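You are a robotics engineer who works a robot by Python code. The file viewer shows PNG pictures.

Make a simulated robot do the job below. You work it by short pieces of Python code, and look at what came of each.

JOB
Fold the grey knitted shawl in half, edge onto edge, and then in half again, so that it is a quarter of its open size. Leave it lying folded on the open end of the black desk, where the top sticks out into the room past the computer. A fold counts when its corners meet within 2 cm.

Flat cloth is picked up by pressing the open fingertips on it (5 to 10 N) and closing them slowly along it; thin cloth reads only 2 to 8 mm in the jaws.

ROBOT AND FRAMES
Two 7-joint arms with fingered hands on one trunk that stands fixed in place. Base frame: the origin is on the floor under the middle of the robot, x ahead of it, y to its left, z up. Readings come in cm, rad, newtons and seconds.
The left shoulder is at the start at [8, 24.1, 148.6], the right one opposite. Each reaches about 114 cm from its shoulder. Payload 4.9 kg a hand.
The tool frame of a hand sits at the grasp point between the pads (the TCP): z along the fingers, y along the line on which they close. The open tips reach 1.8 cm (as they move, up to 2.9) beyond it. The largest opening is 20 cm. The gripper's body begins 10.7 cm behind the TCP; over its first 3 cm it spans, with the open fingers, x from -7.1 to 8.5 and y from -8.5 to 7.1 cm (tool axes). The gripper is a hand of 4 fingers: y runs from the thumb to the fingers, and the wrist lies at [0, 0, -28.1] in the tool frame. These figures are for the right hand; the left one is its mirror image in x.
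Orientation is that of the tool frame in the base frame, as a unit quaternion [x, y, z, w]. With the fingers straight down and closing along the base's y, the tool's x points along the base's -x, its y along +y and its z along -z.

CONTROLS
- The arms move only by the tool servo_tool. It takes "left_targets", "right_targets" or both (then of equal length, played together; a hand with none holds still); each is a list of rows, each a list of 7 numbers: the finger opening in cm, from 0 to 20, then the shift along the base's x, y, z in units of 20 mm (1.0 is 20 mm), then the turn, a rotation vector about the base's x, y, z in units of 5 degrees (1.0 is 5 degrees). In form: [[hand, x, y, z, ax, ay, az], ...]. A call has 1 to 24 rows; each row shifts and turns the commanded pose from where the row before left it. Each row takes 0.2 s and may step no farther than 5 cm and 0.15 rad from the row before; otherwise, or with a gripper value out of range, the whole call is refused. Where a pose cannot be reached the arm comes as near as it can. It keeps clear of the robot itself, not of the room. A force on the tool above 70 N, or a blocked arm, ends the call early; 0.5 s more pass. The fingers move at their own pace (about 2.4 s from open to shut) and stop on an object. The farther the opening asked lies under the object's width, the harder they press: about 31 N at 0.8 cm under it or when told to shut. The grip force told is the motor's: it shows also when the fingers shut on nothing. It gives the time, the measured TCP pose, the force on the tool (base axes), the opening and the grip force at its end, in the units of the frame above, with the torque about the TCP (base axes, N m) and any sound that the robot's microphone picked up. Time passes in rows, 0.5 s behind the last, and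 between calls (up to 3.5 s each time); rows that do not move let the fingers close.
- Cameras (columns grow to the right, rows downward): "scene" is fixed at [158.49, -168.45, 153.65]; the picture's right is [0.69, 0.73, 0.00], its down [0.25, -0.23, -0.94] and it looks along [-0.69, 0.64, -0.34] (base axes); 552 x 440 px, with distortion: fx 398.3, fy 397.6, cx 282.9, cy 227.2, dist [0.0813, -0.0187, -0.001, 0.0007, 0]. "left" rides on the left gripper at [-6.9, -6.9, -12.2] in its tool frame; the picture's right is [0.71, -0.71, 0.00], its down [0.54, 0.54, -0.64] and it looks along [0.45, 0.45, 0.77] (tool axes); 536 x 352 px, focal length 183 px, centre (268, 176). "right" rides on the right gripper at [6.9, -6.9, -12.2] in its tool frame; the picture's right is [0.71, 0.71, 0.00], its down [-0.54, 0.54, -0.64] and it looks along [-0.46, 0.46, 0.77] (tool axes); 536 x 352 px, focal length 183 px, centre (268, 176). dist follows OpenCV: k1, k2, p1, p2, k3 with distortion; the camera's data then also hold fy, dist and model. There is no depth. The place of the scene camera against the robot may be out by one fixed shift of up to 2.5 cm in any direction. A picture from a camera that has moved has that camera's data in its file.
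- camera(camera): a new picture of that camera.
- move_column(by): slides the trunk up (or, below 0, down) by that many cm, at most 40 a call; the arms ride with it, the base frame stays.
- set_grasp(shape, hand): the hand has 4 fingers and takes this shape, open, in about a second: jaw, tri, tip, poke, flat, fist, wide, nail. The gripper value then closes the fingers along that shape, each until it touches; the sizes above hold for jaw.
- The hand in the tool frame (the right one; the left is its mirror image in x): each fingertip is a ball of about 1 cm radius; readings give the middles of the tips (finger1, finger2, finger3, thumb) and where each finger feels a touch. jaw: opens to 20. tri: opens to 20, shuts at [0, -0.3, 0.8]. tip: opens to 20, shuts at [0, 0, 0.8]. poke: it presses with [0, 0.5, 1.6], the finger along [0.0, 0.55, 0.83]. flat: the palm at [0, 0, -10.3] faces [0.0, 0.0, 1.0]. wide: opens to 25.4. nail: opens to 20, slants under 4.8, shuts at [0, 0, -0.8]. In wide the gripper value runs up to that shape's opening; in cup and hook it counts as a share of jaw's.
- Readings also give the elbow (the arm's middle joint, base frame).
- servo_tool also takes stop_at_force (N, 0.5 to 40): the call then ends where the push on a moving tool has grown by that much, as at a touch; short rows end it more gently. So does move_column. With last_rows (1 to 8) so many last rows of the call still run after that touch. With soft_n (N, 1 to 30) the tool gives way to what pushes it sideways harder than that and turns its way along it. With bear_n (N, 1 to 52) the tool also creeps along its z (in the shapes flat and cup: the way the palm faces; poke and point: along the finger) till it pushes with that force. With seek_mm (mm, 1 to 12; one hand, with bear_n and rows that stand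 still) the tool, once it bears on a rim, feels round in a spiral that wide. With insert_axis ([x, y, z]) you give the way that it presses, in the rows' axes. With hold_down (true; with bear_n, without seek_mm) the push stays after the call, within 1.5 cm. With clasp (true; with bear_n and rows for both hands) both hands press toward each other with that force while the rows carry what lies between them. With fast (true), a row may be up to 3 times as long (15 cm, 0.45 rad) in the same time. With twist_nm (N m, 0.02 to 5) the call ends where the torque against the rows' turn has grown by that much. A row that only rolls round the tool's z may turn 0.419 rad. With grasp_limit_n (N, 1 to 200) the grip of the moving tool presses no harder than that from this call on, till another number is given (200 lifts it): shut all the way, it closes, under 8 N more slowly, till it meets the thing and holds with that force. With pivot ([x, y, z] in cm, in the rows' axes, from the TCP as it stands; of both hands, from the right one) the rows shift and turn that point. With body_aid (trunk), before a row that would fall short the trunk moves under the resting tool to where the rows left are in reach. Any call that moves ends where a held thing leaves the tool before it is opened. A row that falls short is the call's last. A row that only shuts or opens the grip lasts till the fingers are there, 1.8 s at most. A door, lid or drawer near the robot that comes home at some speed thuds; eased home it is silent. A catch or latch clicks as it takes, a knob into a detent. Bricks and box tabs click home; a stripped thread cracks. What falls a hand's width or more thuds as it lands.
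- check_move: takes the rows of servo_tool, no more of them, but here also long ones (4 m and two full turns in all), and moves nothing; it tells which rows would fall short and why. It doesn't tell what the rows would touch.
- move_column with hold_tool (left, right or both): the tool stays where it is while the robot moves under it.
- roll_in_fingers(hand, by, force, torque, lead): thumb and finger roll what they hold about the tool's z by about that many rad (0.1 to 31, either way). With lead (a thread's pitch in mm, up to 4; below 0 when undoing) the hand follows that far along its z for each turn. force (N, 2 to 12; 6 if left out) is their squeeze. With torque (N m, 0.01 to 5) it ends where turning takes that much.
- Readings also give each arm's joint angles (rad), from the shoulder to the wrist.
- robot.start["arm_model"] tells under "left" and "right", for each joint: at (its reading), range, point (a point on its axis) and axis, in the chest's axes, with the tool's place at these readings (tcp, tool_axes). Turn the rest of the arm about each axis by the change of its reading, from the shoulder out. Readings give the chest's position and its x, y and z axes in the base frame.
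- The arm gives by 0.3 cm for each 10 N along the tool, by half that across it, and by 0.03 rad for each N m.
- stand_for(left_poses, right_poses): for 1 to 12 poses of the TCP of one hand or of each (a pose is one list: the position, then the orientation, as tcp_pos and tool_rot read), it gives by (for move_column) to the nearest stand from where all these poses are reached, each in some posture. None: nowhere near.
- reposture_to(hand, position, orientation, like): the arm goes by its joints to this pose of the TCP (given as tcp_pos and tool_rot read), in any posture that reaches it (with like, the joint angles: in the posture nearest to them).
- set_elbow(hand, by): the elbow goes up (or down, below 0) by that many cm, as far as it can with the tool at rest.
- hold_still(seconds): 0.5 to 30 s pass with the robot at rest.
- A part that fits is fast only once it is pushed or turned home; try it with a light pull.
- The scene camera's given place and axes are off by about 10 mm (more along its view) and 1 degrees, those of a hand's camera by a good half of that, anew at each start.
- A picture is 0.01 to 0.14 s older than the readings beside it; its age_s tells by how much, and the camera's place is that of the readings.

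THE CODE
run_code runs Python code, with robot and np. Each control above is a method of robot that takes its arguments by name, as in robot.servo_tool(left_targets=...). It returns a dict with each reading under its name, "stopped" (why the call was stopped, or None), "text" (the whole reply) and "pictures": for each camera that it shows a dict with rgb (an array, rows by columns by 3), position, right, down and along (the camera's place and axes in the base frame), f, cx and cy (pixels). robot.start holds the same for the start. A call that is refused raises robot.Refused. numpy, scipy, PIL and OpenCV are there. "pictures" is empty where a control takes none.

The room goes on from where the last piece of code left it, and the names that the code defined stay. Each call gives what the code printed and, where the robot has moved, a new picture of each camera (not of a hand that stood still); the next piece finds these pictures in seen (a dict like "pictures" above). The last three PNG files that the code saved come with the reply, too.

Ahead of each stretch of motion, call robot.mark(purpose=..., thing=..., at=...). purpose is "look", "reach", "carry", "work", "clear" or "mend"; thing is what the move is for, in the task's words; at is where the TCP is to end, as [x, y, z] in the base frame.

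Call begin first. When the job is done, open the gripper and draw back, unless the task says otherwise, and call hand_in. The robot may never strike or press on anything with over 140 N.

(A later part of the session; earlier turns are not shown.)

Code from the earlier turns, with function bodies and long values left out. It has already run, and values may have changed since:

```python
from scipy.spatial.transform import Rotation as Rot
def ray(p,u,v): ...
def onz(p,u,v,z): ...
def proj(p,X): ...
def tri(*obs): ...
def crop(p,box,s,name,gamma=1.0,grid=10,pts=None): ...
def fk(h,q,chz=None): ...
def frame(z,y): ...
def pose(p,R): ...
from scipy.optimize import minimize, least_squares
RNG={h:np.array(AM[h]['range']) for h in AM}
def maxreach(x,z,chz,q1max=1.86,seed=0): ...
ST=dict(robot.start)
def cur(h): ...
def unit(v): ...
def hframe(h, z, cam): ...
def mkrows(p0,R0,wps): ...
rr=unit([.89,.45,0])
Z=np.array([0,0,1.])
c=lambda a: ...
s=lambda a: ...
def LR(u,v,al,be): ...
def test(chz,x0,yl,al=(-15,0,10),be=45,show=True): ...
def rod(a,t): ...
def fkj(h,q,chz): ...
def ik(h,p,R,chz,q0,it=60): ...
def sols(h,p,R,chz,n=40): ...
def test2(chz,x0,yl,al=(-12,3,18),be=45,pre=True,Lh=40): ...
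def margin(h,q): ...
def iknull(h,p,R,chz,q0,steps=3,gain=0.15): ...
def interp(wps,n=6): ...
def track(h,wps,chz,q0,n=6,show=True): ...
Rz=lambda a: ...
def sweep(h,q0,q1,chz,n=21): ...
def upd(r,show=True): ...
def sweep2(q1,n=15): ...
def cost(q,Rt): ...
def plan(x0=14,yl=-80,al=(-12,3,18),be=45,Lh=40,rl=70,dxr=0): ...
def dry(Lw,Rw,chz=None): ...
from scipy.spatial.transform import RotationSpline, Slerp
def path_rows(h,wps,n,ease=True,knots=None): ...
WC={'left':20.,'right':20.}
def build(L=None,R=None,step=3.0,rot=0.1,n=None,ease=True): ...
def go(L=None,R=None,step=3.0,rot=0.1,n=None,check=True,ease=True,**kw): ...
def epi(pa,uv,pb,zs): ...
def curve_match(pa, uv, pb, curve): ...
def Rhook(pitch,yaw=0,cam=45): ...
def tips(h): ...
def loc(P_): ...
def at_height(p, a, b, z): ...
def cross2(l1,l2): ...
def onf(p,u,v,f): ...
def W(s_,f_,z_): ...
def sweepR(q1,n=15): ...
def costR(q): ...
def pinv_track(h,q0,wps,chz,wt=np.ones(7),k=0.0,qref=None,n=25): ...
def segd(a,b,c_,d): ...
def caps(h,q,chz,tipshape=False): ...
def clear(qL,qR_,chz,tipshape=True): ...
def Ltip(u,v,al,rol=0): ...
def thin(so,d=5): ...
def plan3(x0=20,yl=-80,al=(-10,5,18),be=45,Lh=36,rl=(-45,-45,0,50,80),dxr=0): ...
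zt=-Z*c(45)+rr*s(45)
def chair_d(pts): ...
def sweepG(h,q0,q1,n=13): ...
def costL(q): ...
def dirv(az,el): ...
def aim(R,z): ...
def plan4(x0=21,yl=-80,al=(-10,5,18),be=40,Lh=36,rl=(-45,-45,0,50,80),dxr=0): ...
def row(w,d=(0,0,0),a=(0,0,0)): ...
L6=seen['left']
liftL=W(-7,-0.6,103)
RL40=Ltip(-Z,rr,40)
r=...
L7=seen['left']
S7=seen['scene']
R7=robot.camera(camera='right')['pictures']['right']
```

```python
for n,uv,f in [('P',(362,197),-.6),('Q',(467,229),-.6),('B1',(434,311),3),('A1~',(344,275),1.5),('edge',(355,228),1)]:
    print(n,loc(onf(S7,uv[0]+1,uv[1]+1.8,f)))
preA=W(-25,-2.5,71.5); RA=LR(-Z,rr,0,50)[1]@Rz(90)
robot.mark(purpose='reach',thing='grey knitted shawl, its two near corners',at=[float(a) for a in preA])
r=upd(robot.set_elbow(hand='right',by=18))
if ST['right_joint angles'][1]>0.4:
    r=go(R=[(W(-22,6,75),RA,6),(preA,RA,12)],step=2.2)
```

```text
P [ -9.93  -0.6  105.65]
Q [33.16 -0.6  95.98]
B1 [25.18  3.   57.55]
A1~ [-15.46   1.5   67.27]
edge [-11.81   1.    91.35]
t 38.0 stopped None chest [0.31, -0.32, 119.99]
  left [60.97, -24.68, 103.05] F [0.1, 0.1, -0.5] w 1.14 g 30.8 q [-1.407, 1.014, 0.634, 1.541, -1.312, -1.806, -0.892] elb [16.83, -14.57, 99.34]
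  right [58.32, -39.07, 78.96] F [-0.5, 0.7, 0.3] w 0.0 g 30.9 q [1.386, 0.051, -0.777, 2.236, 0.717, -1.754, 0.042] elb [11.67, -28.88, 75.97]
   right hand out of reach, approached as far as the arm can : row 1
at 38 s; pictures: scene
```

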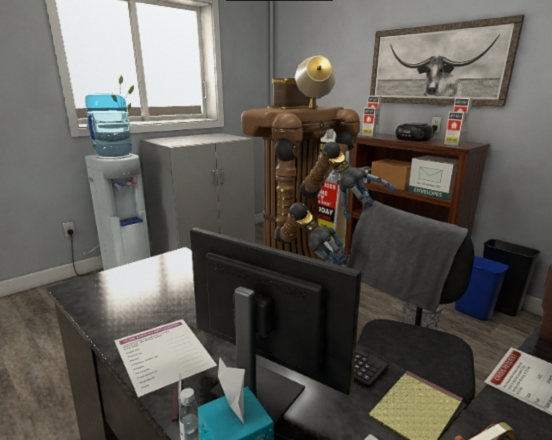

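```python
qL=np.array(ST['left_joint angles']);qv=np.array(ST['right_joint angles']); chz=120.0
def cloth_d(q):
    d=1e9
    for n,a,b,rad in caps('right',q,chz)[2:]:
        for p in (a,b):
            l=loc(p); d=min(d,np.linalg.norm(np.maximum(np.abs(l-[12,0,80])-[28,4,25],0))-rad)
    return d
def evalR(q):
    dev,sink,d,P_,R,rot,out=sweepG('right',qv,q,9)
    ts=np.linspace(0.2,1,5)
    cl=min(clear(qL,qv+(q-qv)*t,chz)[0] for t in ts); cd=min(cloth_d(qv+(q-qv)*t) for t in ts)
    return dev,sink,cl,cd,P_,R,rot
def costR(q):
    dev,sink,cl,cd,P_,R,rot=evalR(q)
    L=np.linalg.norm(np.diff(P_,axis=0),axis=1).sum()+np.linalg.norm(P_[-1]-preA)
    return L+15*(rot+Rot.from_matrix(R@RA.T).magnitude())+5*max(dev-15,0)**2+5*max(sink-3,0)**2+5*max(4-cl,0)**2+5*max(4-cd,0)**2
print(clear(qL,qv,chz),cloth_d(qv))
CR=[]
for q2min,q3max in ((0.6,-1.5),(0.85,-1.8)):
    b=RNG['right'].copy();b[:,0]+=.08;b[:,1]-=.08;b[1,0]=q2min;b[5,1]=-0.3;b[2,1]=q3max
    r=minimize(costR,[1.78,0.9,-1.9,2.3,0.6,-0.9,0.9],bounds=b,method='SLSQP',options={'maxiter':40})
    dev,sink,cl,cd,P_,R,rot=evalR(r.x); CR.append(r.x)
    print('%.0f'%r.fun,r.x,'dev %.1f sink %.1f cl %.1f cd %.1f rot %.1f'%(dev,sink,cl,cd,rot),R[:,2]); print(np.array([loc(p) for p in P_]).T)
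    print(pinv_track('right',r.x,[(preA,RA),(W(-13,0,69),RA)],chz))
```

```text
(np.float64(2.5500916543865646), 'up', 'up') 2.831494933900931
45 [ 1.79  0.63 -1.5   2.09  0.94 -1.43  0.42] dev 5.4 sink 0.0 cl 3.9 cd 2.9 rot 0.2 [ 0.53  0.25 -0.81]
[[-16.11 -14.89 -14.   -13.45 -13.28 -13.52 -14.2  -15.4  -17.14]
 [ 10.67  12.05  13.15  14.02  14.71  15.25  15.7   16.07  16.37]
 [ 79.14  80.63  81.65  82.16  82.13  81.55  80.44  78.84  76.8 ]]
[(array([ 1.66, -0.58, -0.69,  2.45,  0.37, -1.93, -0.6 ]), array([12.57, -2.73, 80.8 ]), np.float64(5.6395969077092066e-08)), (array([ 1.71, -0.5 , -1.02,  2.24,  0.25, -1.72, -0.42]), array([14.18, -5.39, 79.67]), np.float64(8.855878074336051e-08))]
72 [ 1.79  0.85 -1.8   2.26  0.4  -1.46  0.68] dev 7.1 sink 0.0 cl 3.3 cd 2.7 rot 0.7 [ 0.52 -0.25 -0.82]
[[-16.11 -14.94 -14.18 -13.87 -14.08 -14.88 -16.38 -18.68 -21.87]
 [ 10.67  12.82  14.54  15.89  16.97  17.86  18.62  19.28  19.83]
 [ 79.14  81.11  82.49  83.18  83.14  82.37  80.89  78.81  76.26]]
[(array([ 1.87,  1.3 , -2.36,  2.45,  0.44, -0.7 ,  1.3 ]), array([ -1.56, -65.44, 105.21]), np.float64(3.9597528449002325e-07)), (array([ 1.58,  1.16, -2.18,  2.24,  0.52, -0.78,  1.33]), array([ 10.94, -64.12,  99.79]), np.float64(6.313337350353037e-08))]
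at 38 s; pictures: none, as the robot has not moved
```

```python
b=RNG['right'].copy();b[:,0]+=.08;b[:,1]-=.08;b[1,0]=1.0;b[5,1]=-0.3;b[2,1]=-1.95
r=minimize(costR,CR[1],bounds=b,method='SLSQP',options={'maxiter':40}); qT=r.x
dev,sink,cl,cd,P_,R,rot=evalR(qT)
print(qT,'dev %.1f sink %.1f cl %.1f cd %.1f rot %.1f'%(dev,sink,cl,cd,rot),R[:,2]); print(np.array([loc(p) for p in P_]).T)
print(pinv_track('right',qT,[(preA,RA),(W(-13,0,69),RA)],chz))
if dev<12 and cl>2.5 and cd>2:
    try: r=upd(robot.reposture_to(hand='right',position=[float(a) for a in P_[-1]],orientation=pose(P_[-1],R)[3:],like=[float(a) for a in qT]))
    except robot.Refused as e: print('refused',e)
```

```text
[ 1.79  1.   -1.95  2.34  0.11 -1.41  0.59] dev 8.2 sink 0.0 cl 3.5 cd 2.8 rot 1.0 [ 0.62 -0.43 -0.65]
[[-16.11 -14.94 -14.23 -14.   -14.32 -15.27 -16.97 -19.53 -23.07]
 [ 10.67  13.56  15.84  17.62  18.98  20.03  20.83  21.43  21.84]
 [ 79.14  81.6   83.53  84.79  85.3   85.01  83.96  82.24  80.01]]
[(array([ 1.87,  1.3 , -2.36,  2.45,  0.44, -0.7 ,  1.3 ]), array([ -1.54, -65.45, 105.23]), np.float64(3.082596370814678e-07)), (array([ 1.58,  1.16, -2.18,  2.24,  0.52, -0.78,  1.33]), array([ 10.96, -64.14,  99.82]), np.float64(6.313305738394705e-08))]
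t 42.0 stopped None chest [0.31, -0.43, 120.15]
  left [60.97, -24.68, 103.05] F [0.6, -0.3, -1.3] w 1.14 g 30.9 q [-1.407, 1.014, 0.635, 1.543, -1.312, -1.806, -0.894] elb [16.85, -14.55, 99.42]
  right [56.94, -51.91, 79.9] F [0.7, -1.1, 0.5] w 0.0 g 30.3 q [1.801, 0.976, -1.944, 2.351, 0.103, -1.419, 0.564] elb [3.58, -60.14, 93.96]
at 42 s; pictures: scene, right
```

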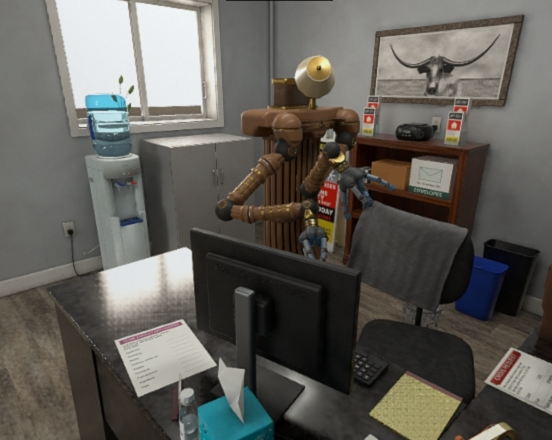

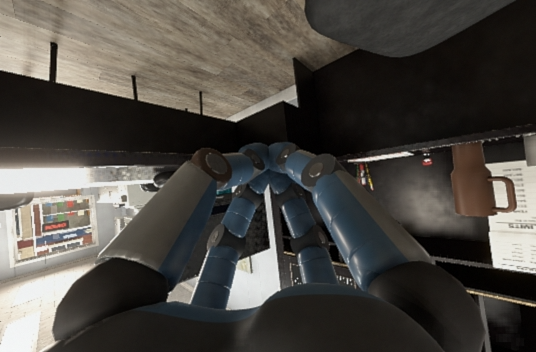

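```python
R8=seen['right']
r=go(R=[(W(-27,10,74),Slerp([0,1],Rot.from_matrix([cur('right')[1],RA]))(0.6).as_matrix(),5),(preA,RA,12)],step=2.5)
```

```text
t 45.4 stopped None chest [0.27, -0.44, 120.13]
  left [60.96, -24.69, 103.07] F [0.2, -0.6, -1.2] w 1.14 g 31.1 q [-1.405, 1.016, 0.635, 1.543, -1.312, -1.806, -0.894] elb [17.21, -14.51, 99.35]
  right [44.16, -30.99, 71.91] F [-0.2, -0.2, -0.6] w 10.75 g 0.0 q [1.772, 1.388, -2.398, 2.47, 0.305, -0.67, 1.51] elb [2.17, -67.23, 108.8]
   right joints allow a turn about the tool's z of : [1.571, -5.236]
at 46 s; pictures: scene, right
```

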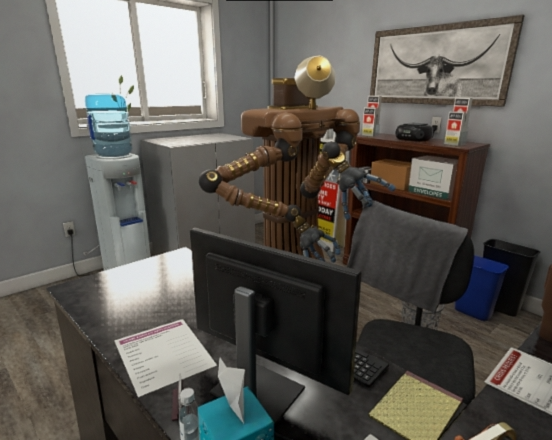

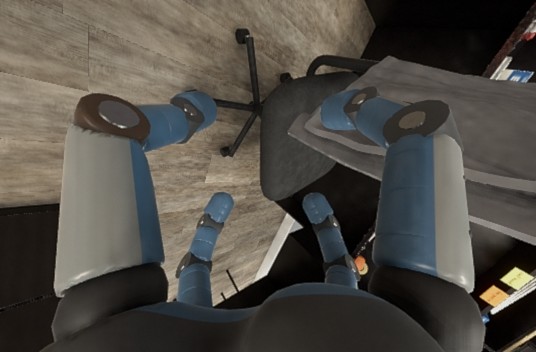

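```python
R9=robot.camera(camera='right')['pictures']['right']
crop(R9,(270,40,400,190),8,'a.png',0.7)
crop(R9,(260,30,536,260),4,'b.png',0.7,20)
print({a:b for a,b in R9.items() if a!='rgb'},loc(R9['position']))
```

```text
{'position': array([ 32.74, -25.89,  80.94]), 'right': array([0.68, 0.35, 0.64]), 'down': array([-0.03, -0.87,  0.5 ]), 'along': array([ 0.73, -0.36, -0.59]), 'f': 182.9, 'cx': 268.0, 'cy': 176.0, 'age_s': 0.045} [-32.95 -12.3   80.94]
at 46 s; pictures: a.png, b.png
```

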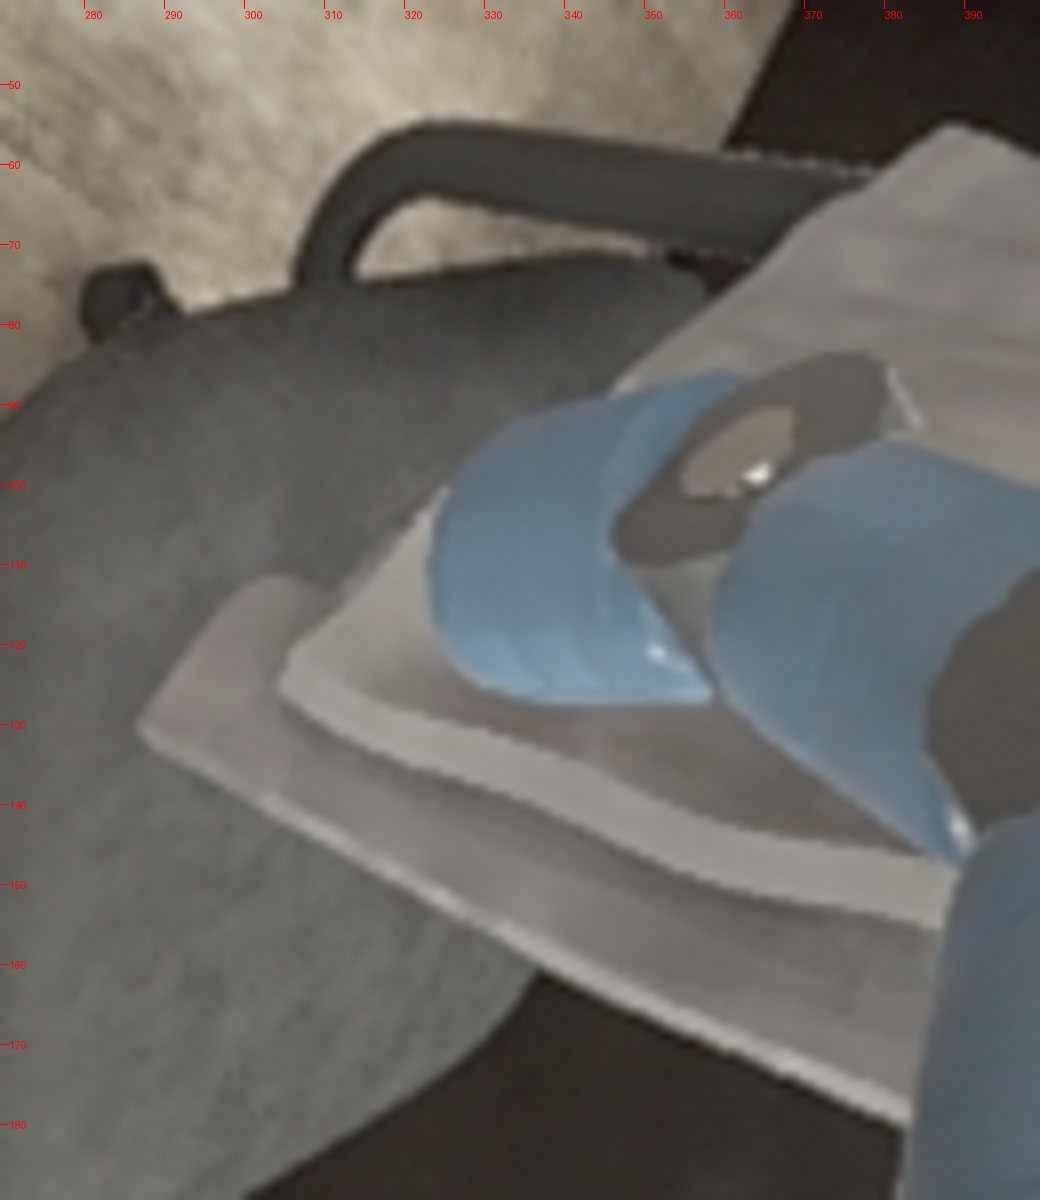

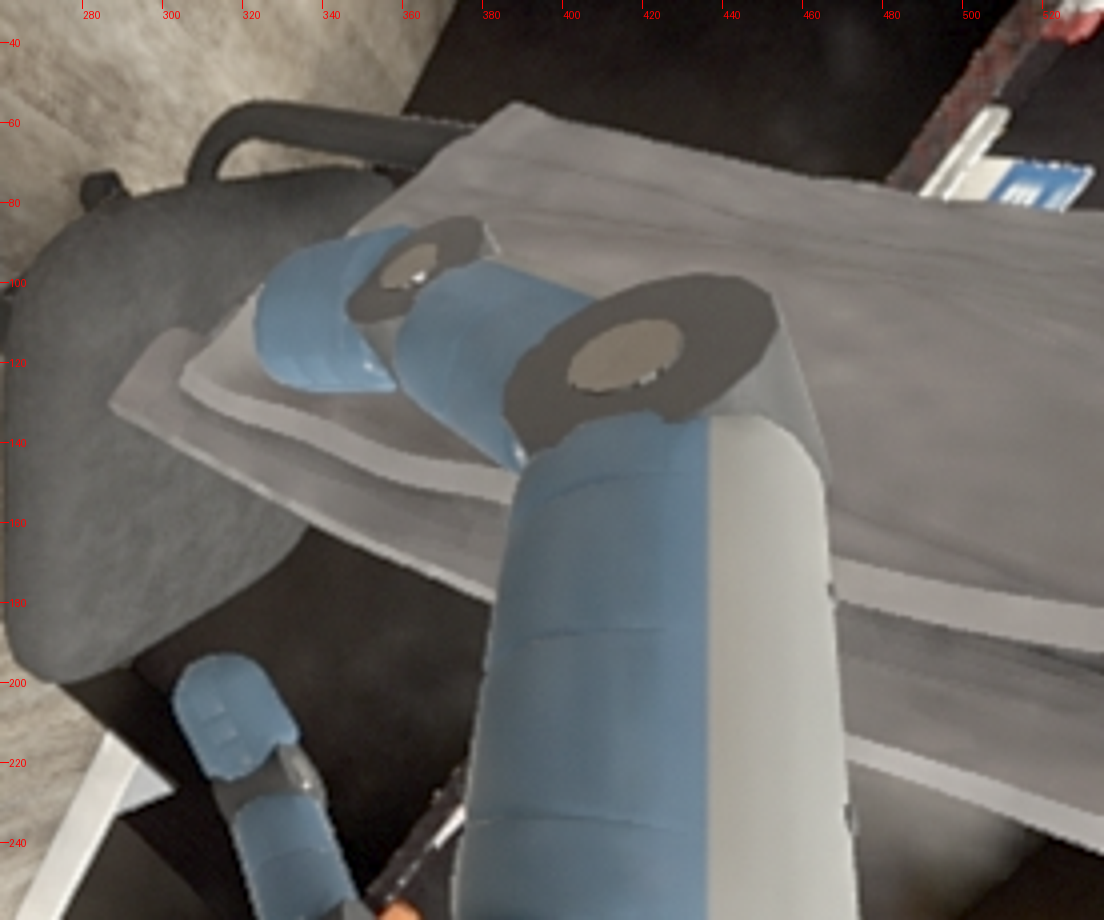

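```python
for n,uv in [('A1',(287,130.5)),('A2',(305,124)),('e1',(383,179)),('e2',(388,151)),('e1b',(535,238)),('e2b',(535,187))]:
    print(n,[loc(onf(R9,*uv,f)) for f in (-3,-1.5,0,1.5,3)])
# front layer: intersect with the scene camera's outline
edgeS=[(355+1,228+1.8),(351+1,246+1.8),(347+1,267+1.8),(344+1,283+1.8)]
botS=[(434+1,311+1.8),(400+1,298.5+1.8),(360+1,281+1.8),(335+1,271+1.8)]
for cv in (edgeS,botS):
    X_,e,q=curve_match(R9,(287,130.5),S7,cv); print(loc(X_),e,q)
X_,e,q=curve_match(R9,(535,238),S7,edgeS); print(loc(X_),e,q)
X_,e=tri((R9,388,55),(L7,267,26)); print('B2',loc(X_),e)
```

```text
A1 [array([-19.25,  -3.  ,  67.86]), array([-17.05,  -1.5 ,  65.75]), array([-14.84,   0.  ,  63.64]), array([-12.63,   1.5 ,  61.54]), array([-10.42,   3.  ,  59.43])]
A2 [array([-16.43,  -3.  ,  68.02]), array([-13.77,  -1.5 ,  65.94]), array([-11.11,   0.  ,  63.85]), array([-8.44,  1.5 , 61.77]), array([-5.78,  3.  , 59.69])]
e1 [array([-19.32,  -3.  ,  78.49]), array([-17.13,  -1.5 ,  78.09]), array([-14.93,   0.  ,  77.7 ]), array([-12.73,   1.5 ,  77.3 ]), array([-10.53,   3.  ,  76.91])]
e2 [array([-14.94,  -3.  ,  76.96]), array([-12.03,  -1.5 ,  76.31]), array([-9.13, -0.  , 75.67]), array([-6.22,  1.5 , 75.03]), array([-3.32,  3.  , 74.39])]
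e1b [array([-17.85,  -3.  ,  86.28]), array([-15.41,  -1.5 ,  87.14]), array([-12.97,   0.  ,  88.01]), array([-10.54,   1.5 ,  88.87]), array([-8.1 ,  3.  , 89.73])]
e2b [array([-11.64,  -3.  ,  86.06]), array([-8.21, -1.5 , 86.89]), array([-4.77,  0.  , 87.72]), array([-1.34,  1.5 , 88.54]), array([ 2.1 ,  3.  , 89.37])]
[-15.41  -0.49  64.33] 0.1069576128382864 [345.82 280.44]
[-17.21  -1.72  66.05] 0.1128667656708974 [342.82 275.53]
[-12.38   0.41  88.06] 0.16141924513137945 [354.55 236.35]
B2 [20.   -6.66 60.4 ] [0.27299561092784524, 0.2729956109278331]
at 46 s; pictures: none, as the robot has not moved
```

```python
look=W(-23.5,-2,68.5)
robot.mark(purpose='look',thing='grey knitted shawl, its two near corners',at=[float(a) for a in look])
r=go(R=[(look,RA@Rz(-70),9)],rot=0.13)
R10=robot.camera(camera='right')['pictures']['right']
print(loc(R10['position']))
crop(R10,(200,50,360,210),7,'a.png',0.7,pts=proj(R10,[onf(R9,287,130.5,f) for f in (-2,-1,0,1)]+[onf(R9,305,124,f) for f in (-4,-3,-2,-1)]))
```

```text
t 49.1 stopped None chest [0.26, -0.53, 119.89]
  left [60.96, -24.7, 103.05] F [0.0, -0.1, -1.0] w 1.14 g 31.2 q [-1.407, 1.018, 0.634, 1.545, -1.314, -1.808, -0.895] elb [16.69, -14.78, 99.24]
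  right [45.88, -30.79, 68.19] F [0.2, -0.1, 1.1] w 9.12 g 0.0 q [1.445, 1.553, -2.56, 2.382, -0.155, -0.614, 0.962] elb [15.72, -67.95, 115.32]
   right joints allow a turn about the tool's z of : [2.967, -3.84]
[-38.38  -5.16  71.66]
at 49 s; pictures: scene, right, a.png
```

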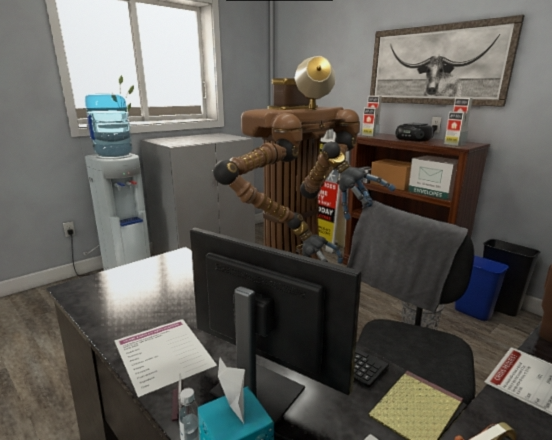

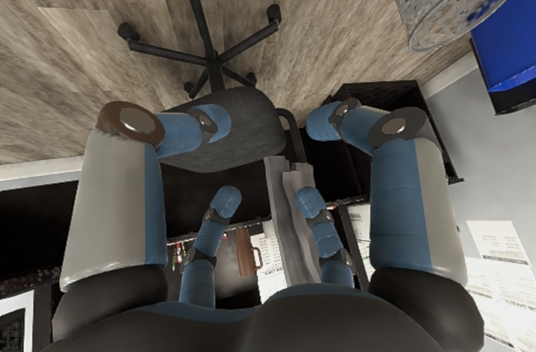

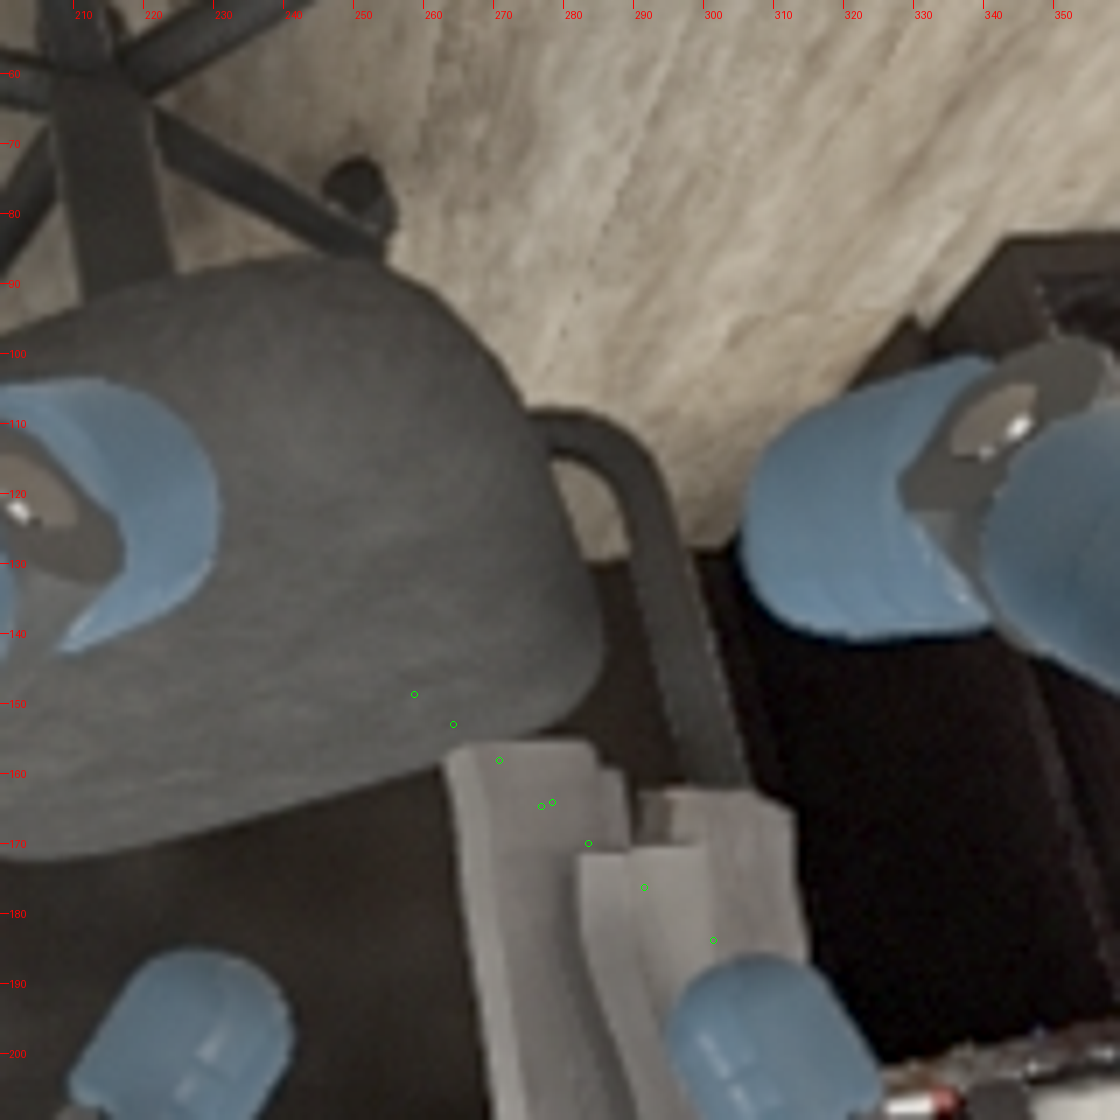

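```python
a1,e=tri((R9,287,130.5),(R10,264.5,157.5)); print('A1',loc(a1),e)
a2,e=tri((R9,305,124),(R10,285.5,171)); print('A2',loc(a2),e)
Pp=cur('left')[0]
print('dist from pinch',np.linalg.norm(a1-Pp),np.linalg.norm(a2-Pp))
crop(R10,(250,140,340,290),7,'a.png',0.7)
```

```text
A1 [-15.39  -0.19  64.31] [0.22713614869069554, 0.22713614869068333]
A2 [-15.06  -2.24  66.93] [0.023858950672648194, 0.023858950672664112]
dist from pinch 39.59505706081324 36.99297447988847
at 49 s; pictures: a.png
```

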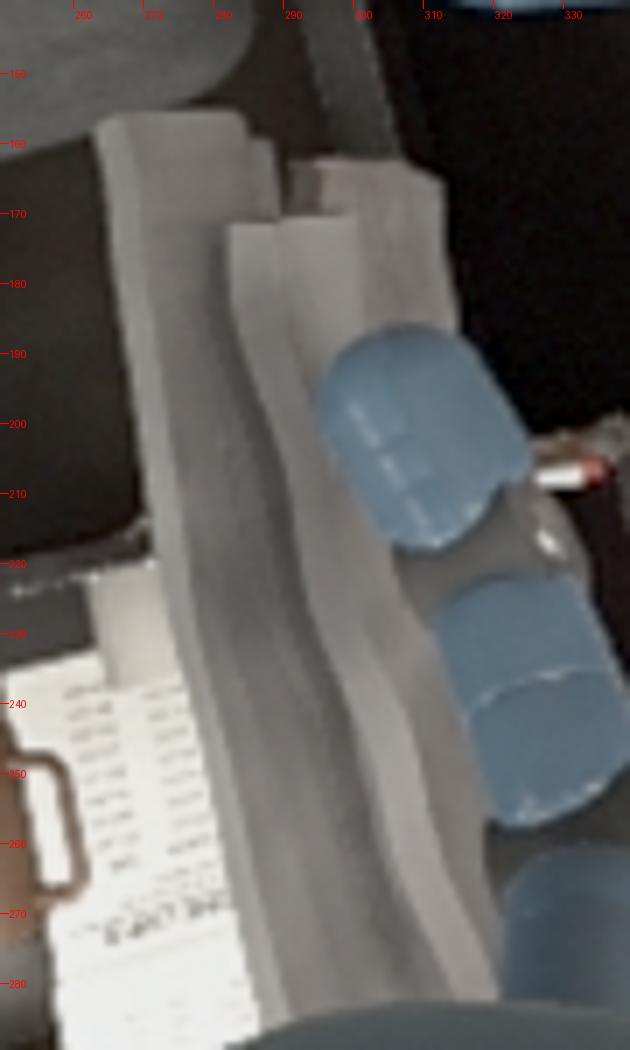

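```python
setL=W(6.3,-2.0,97.6)
robot.mark(purpose='mend',thing='grey knitted shawl, even out the two halves',at=[float(a) for a in setL])
r=go(L=[(W(0,-1.2,101.8),RL40,0),(W(5,-1.8,99.8),RL40,0),(setL,RL40,0)],step=1.0,stop_at_force=5)
```

```text
t 55.9 stopped stopped in row 16 (left hand): the force on the tool changed by as much as was asked; the commanded pose now lies on the row's line, as far along as the tool got chest [0.33, -0.38, 120.14]
  left [72.24, -17.49, 98.16] F [-2.2, 0.1, 1.7] w 1.09 g 23.3 q [-1.241, 0.984, 0.707, 1.494, -1.204, -1.649, -0.96] elb [23.27, -11.96, 98.01]
  right [45.9, -30.79, 68.18] F [0.2, 0.3, -0.3] w 9.12 g 0.1 q [1.447, 1.548, -2.562, 2.377, -0.157, -0.613, 0.962] elb [15.72, -67.95, 115.32]
   left joints allow a turn about the tool's z of : [2.094, -4.014]
   stopped in row 16 (left hand) : the force on the tool changed by as much as was asked; the commanded pose now lies on the row's line, as far along as the tool got
at 56 s; pictures: scene, left
```

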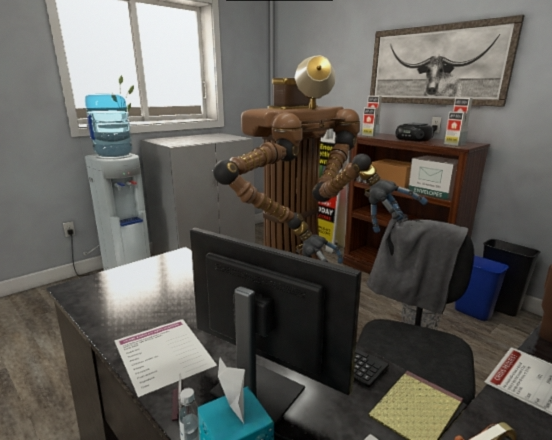

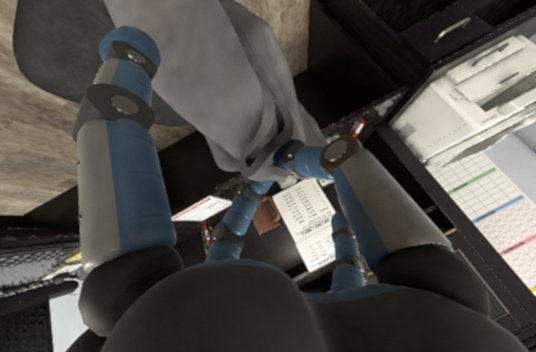

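```python
L11=seen['left'];S11=seen['scene'];R11=robot.camera(camera='right')['pictures']['right']
crop(L11,(130,0,350,210),5,'a.png',0.7)
crop(S11,(340,170,490,330),6,'b.png',0.7)
crop(R11,(230,120,370,300),6,'c.png',0.7)
```

```text
at 56 s; pictures: a.png, b.png, c.png
```

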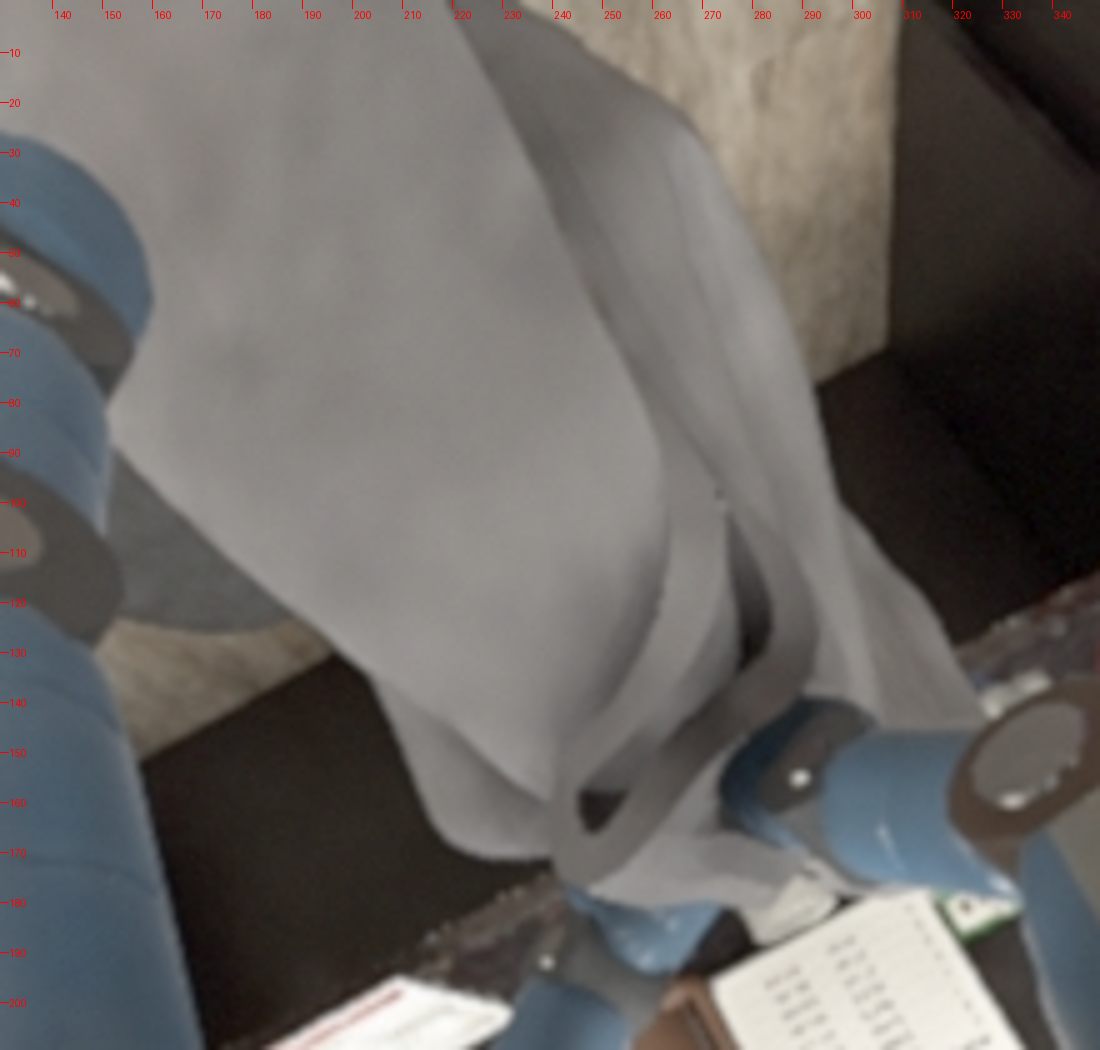

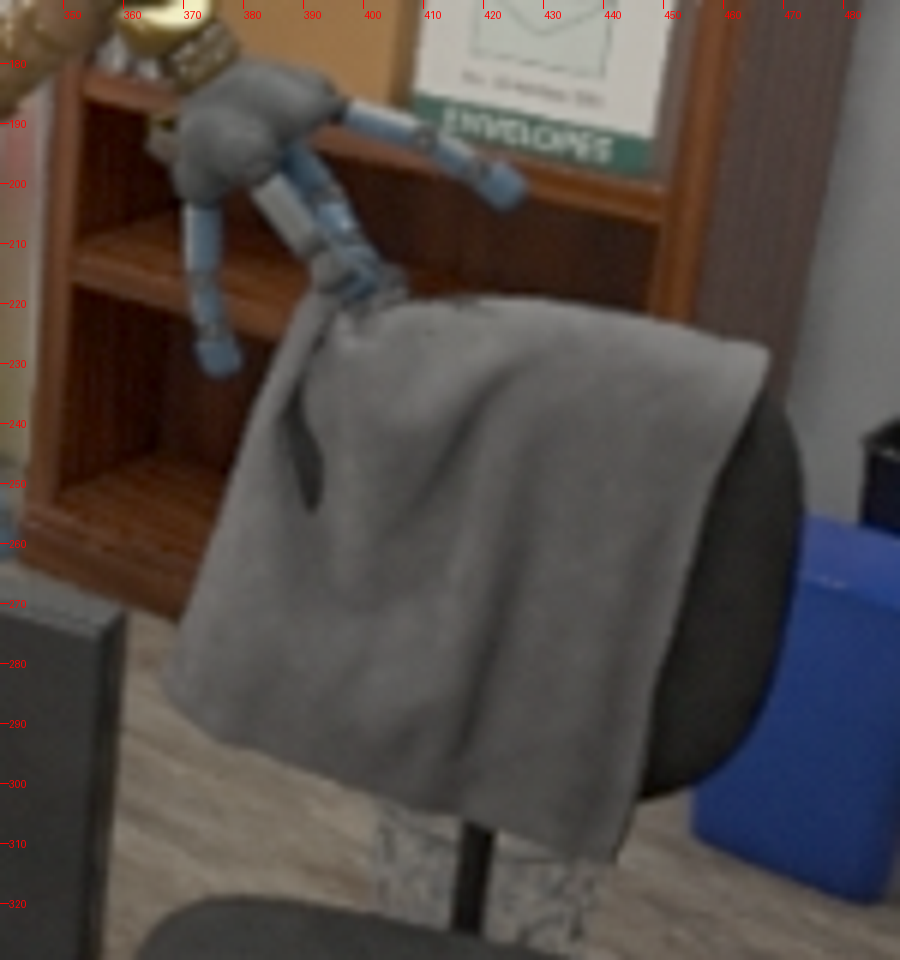

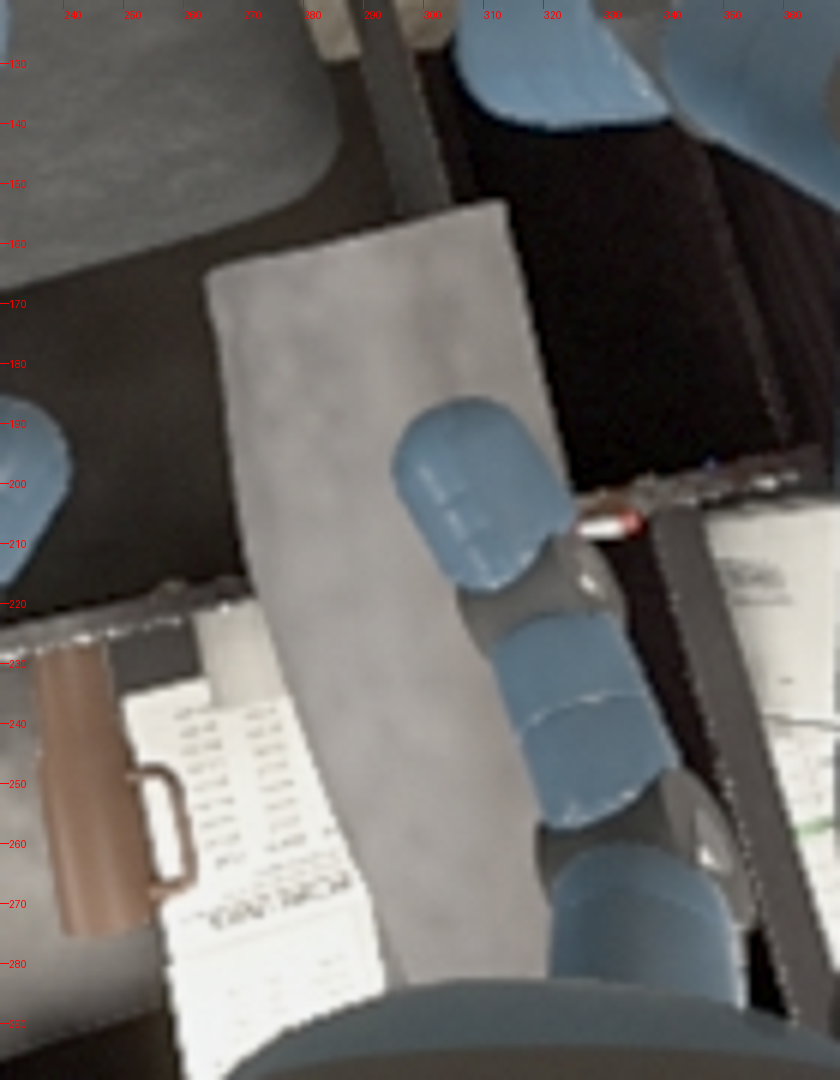

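```python
robot.mark(purpose='mend',thing='grey knitted shawl, even out the two halves',at=[float(a) for a in liftL])
r=go(L=[(W(1,-1,101.5),RL40,0),(liftL,RL40,0)],R=[(W(-24,-3,72),RA@Rz(-80),7),(W(-23,-3.5,74),RA@Rz(-90),6)],step=1.2)
```

```text
t 59.1 stopped None chest [0.34, -0.4, 120.18]
  left [61.41, -24.62, 102.98] F [0.4, -0.2, -1.2] w 1.05 g 31.3 q [-1.421, 1.03, 0.67, 1.543, -1.326, -1.784, -0.902] elb [16.54, -15.21, 99.87]
  right [45.61, -29.29, 74.09] F [0.2, -0.1, -0.1] w 5.94 g 0.0 q [1.37, 1.686, -2.536, 2.506, -0.145, -0.682, 0.745] elb [19.41, -67.59, 122.11]
   left joints allow a turn about the tool's z of : [2.094, -3.84]
   right joints allow a turn about the tool's z of : [3.316, -3.84]
at 59 s; pictures: scene, right, left
```

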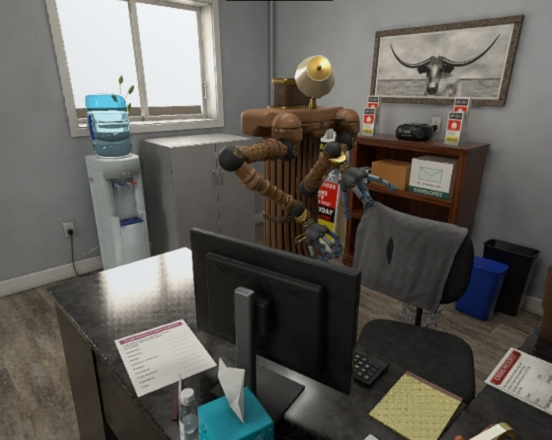

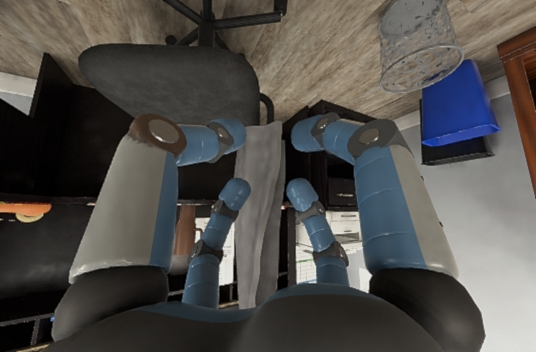

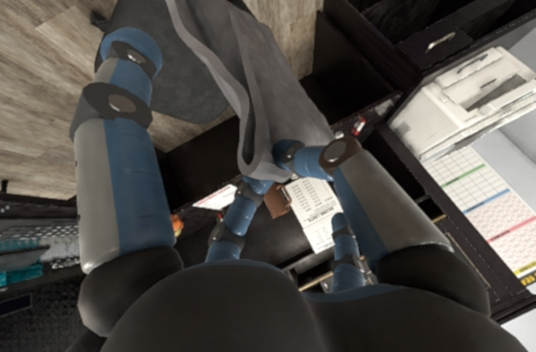

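```python
L12=seen['left'];S12=seen['scene'];R12=seen['right']
crop(R12,(210,100,320,320),6,'a.png',0.7)
crop(S12,(320,170,490,330),6,'b.png',0.7)
crop(L12,(130,0,350,210),5,'c.png',0.7)
print(loc(R12['position']))
```

```text
[-38.36  -3.54  77.15]
at 59 s; pictures: a.png, b.png, c.png
```

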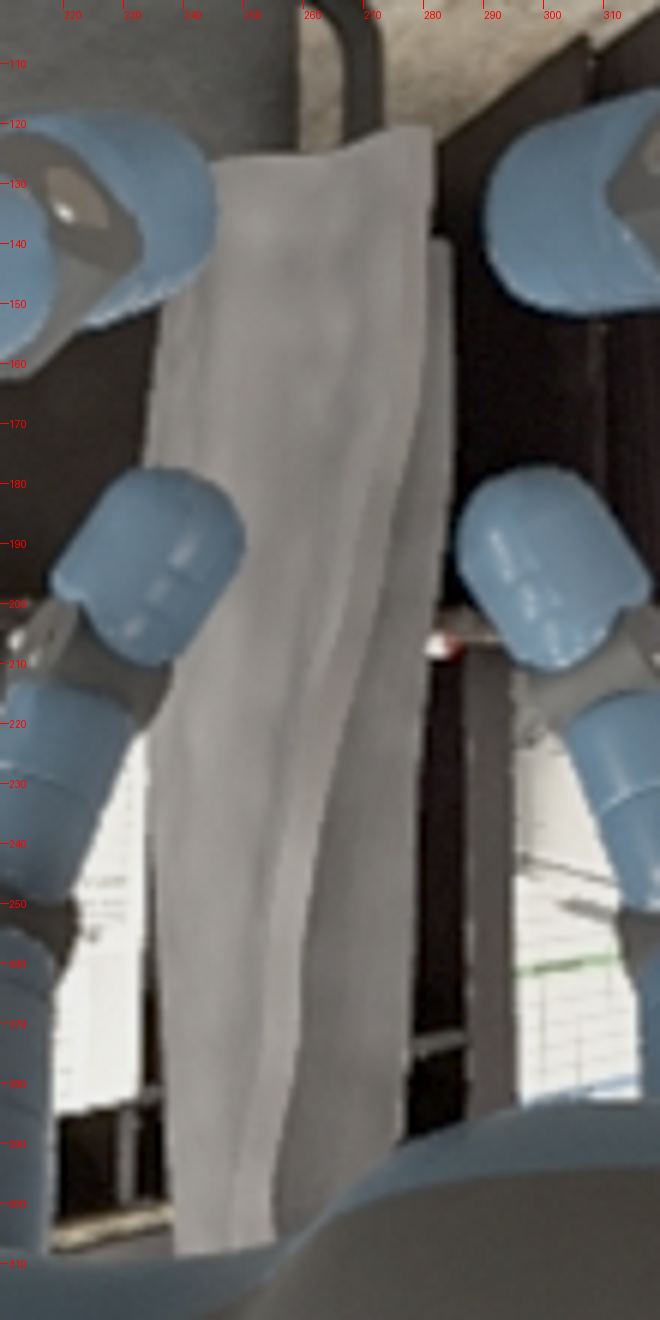

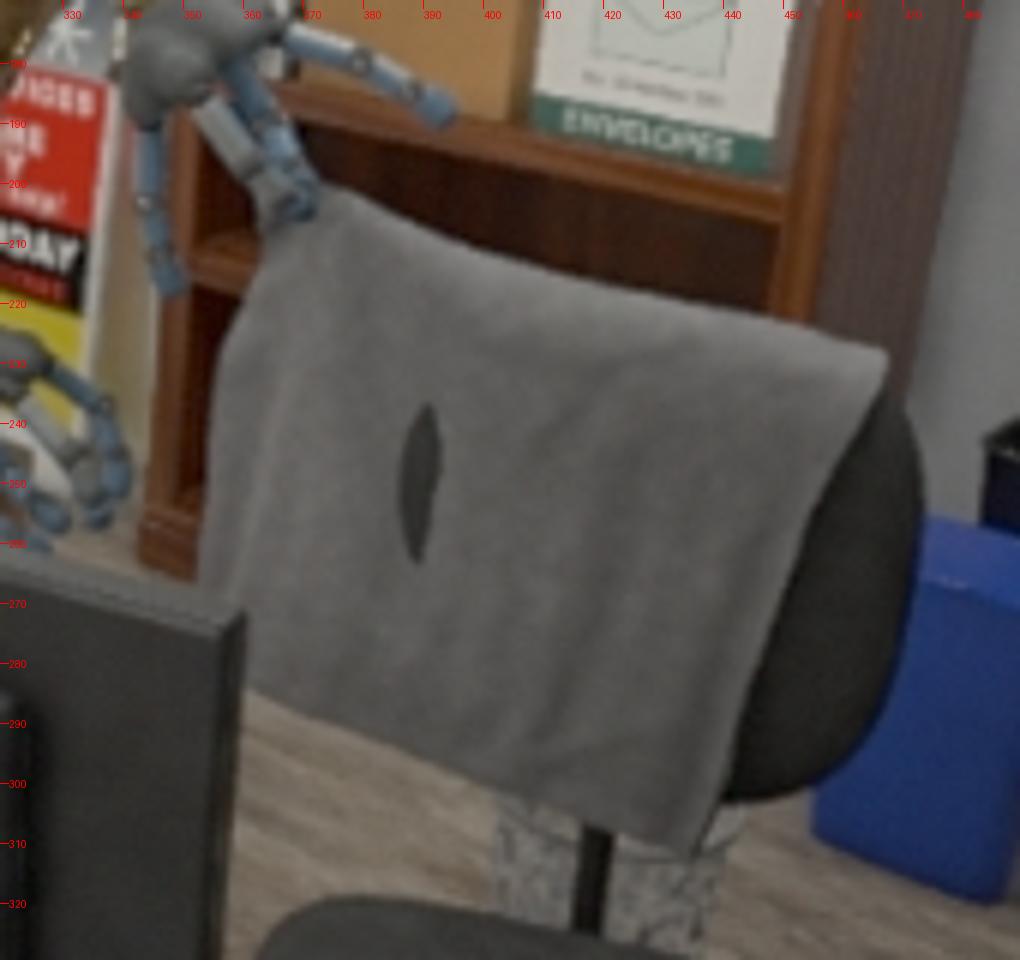

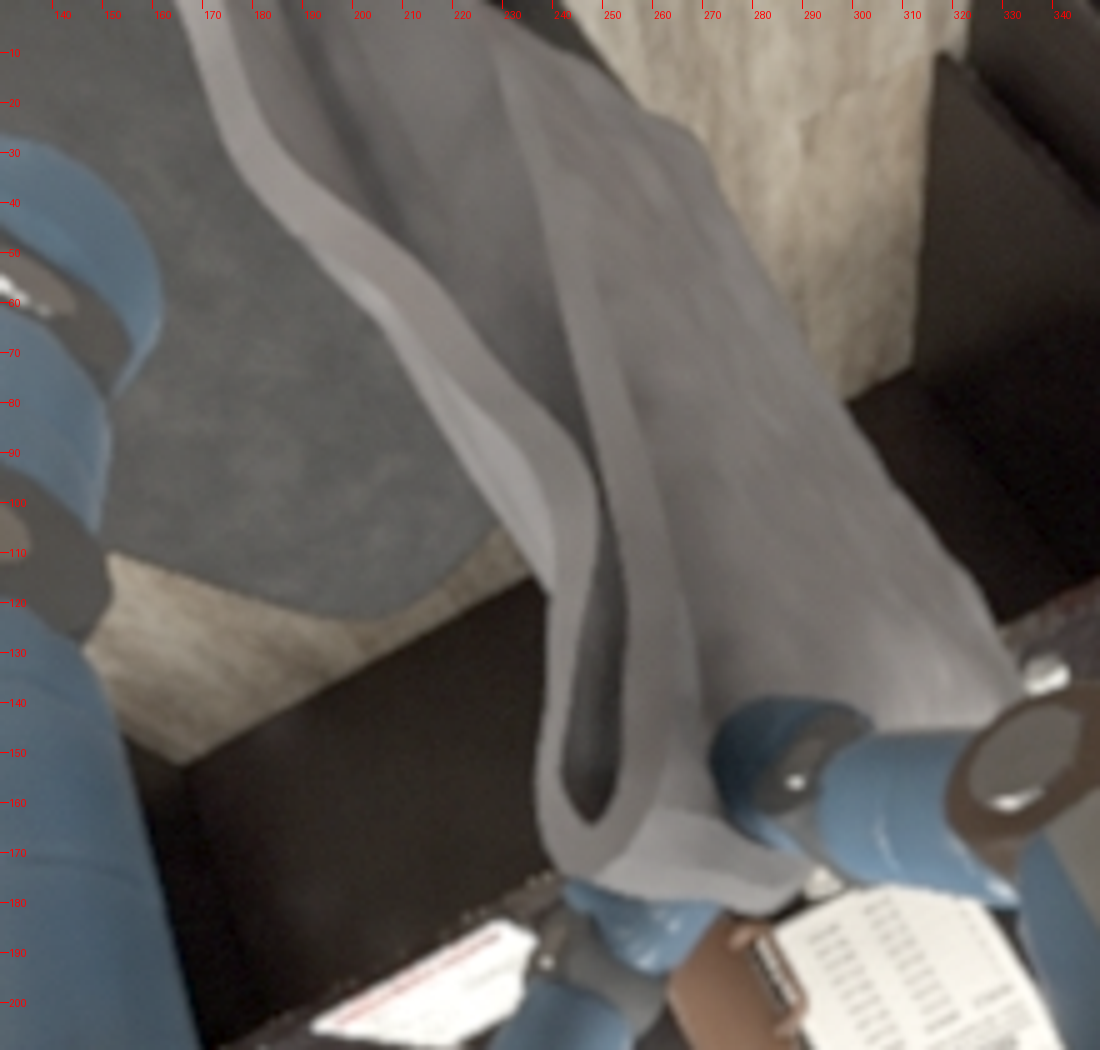

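```python
liftL=W(-11,0.6,101.8)
RB=LR(-Z,rr,0,12)[1]
pB=W(-23.5,-2.5,79)
robot.mark(purpose='mend',thing='grey knitted shawl, back layer',at=[float(a) for a in pB])
print(pinv_track('right',ST['right_joint angles'],[(pB,RB)],chz))
r=go(L=[(liftL,RL40,0)],R=[(pB,RB,6)],step=1.0,rot=0.08)
```

```text
[(array([ 1.86,  1.42, -2.56,  2.33, -1.64, -0.37,  1.66]), array([ -2.36, -66.68, 110.05]), np.float64(1.8578716556643884))]
NOT MOVED: right hand would fall short: row 7, 8 (row 7: joint 1, 3 at its end (1 is at the shoulder); short by 0.5 cm and 0.07 rad; another posture of the arm reaches the last pose; with body_aid the robot looks for a place from which the rows are in reach)
left fingertips at the last pose, as now bent (base frame): [[50.4, -31.2, 94.0], [58.6, -28.1, 101.5], [66.3, -23.4, 108.9], [57.8, -26.2, 101.3]]
right fingertips at the last pose, as now bent (base frame): [[44.5, -27.8, 76.0], [45.6, -27.2, 81.5], [48.1, -32.2, 81.5], [47.1, -32.8, 76.0]]
at 60 s; pictures: scene
```

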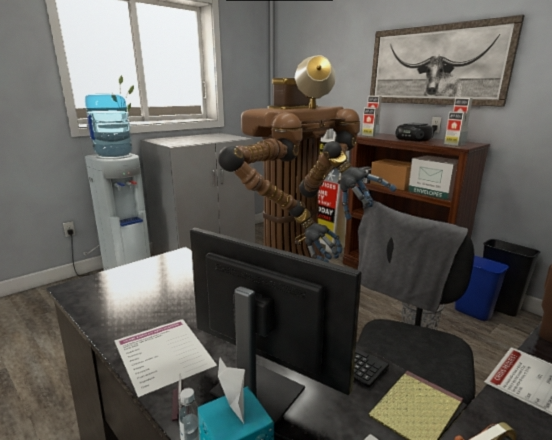

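```python
RB=LR(-Z,rr,0,28)[1]
pB=W(-24.5,-2.5,76.5)
robot.mark(purpose='mend',thing='grey knitted shawl, back layer',at=[float(a) for a in pB])
print(pinv_track('right',ST['right_joint angles'],[(pB,RB)],chz))
r=go(L=[(liftL,RL40,0)],R=[(pB,RB,6)],step=0.9,rot=0.07)
```

```text
[(array([ 1.85,  1.46, -2.56,  2.42, -0.8 , -0.36,  0.87]), array([ -1.93, -67.15, 111.77]), np.float64(2.746856094156581e-06))]
t 61.9 stopped None chest [0.3, -0.52, 119.81]
  left [58.03, -27.55, 101.81] F [0.0, 0.2, -0.6] w 1.04 g 30.7 q [-1.466, 1.018, 0.649, 1.515, -1.339, -1.81, -0.841] elb [14.55, -15.14, 99.31]
  right [44.75, -30.85, 76.39] F [0.6, -1.6, 0.3] w 5.97 g 0.1 q [1.854, 1.463, -2.559, 2.438, -0.754, -0.368, 0.817] elb [-1.98, -67.44, 111.54]
   left joints allow a turn about the tool's z of : [2.269, -3.84]
   right joints allow a turn about the tool's z of : [2.094, -3.84]
at 62 s; pictures: scene, right, left
```

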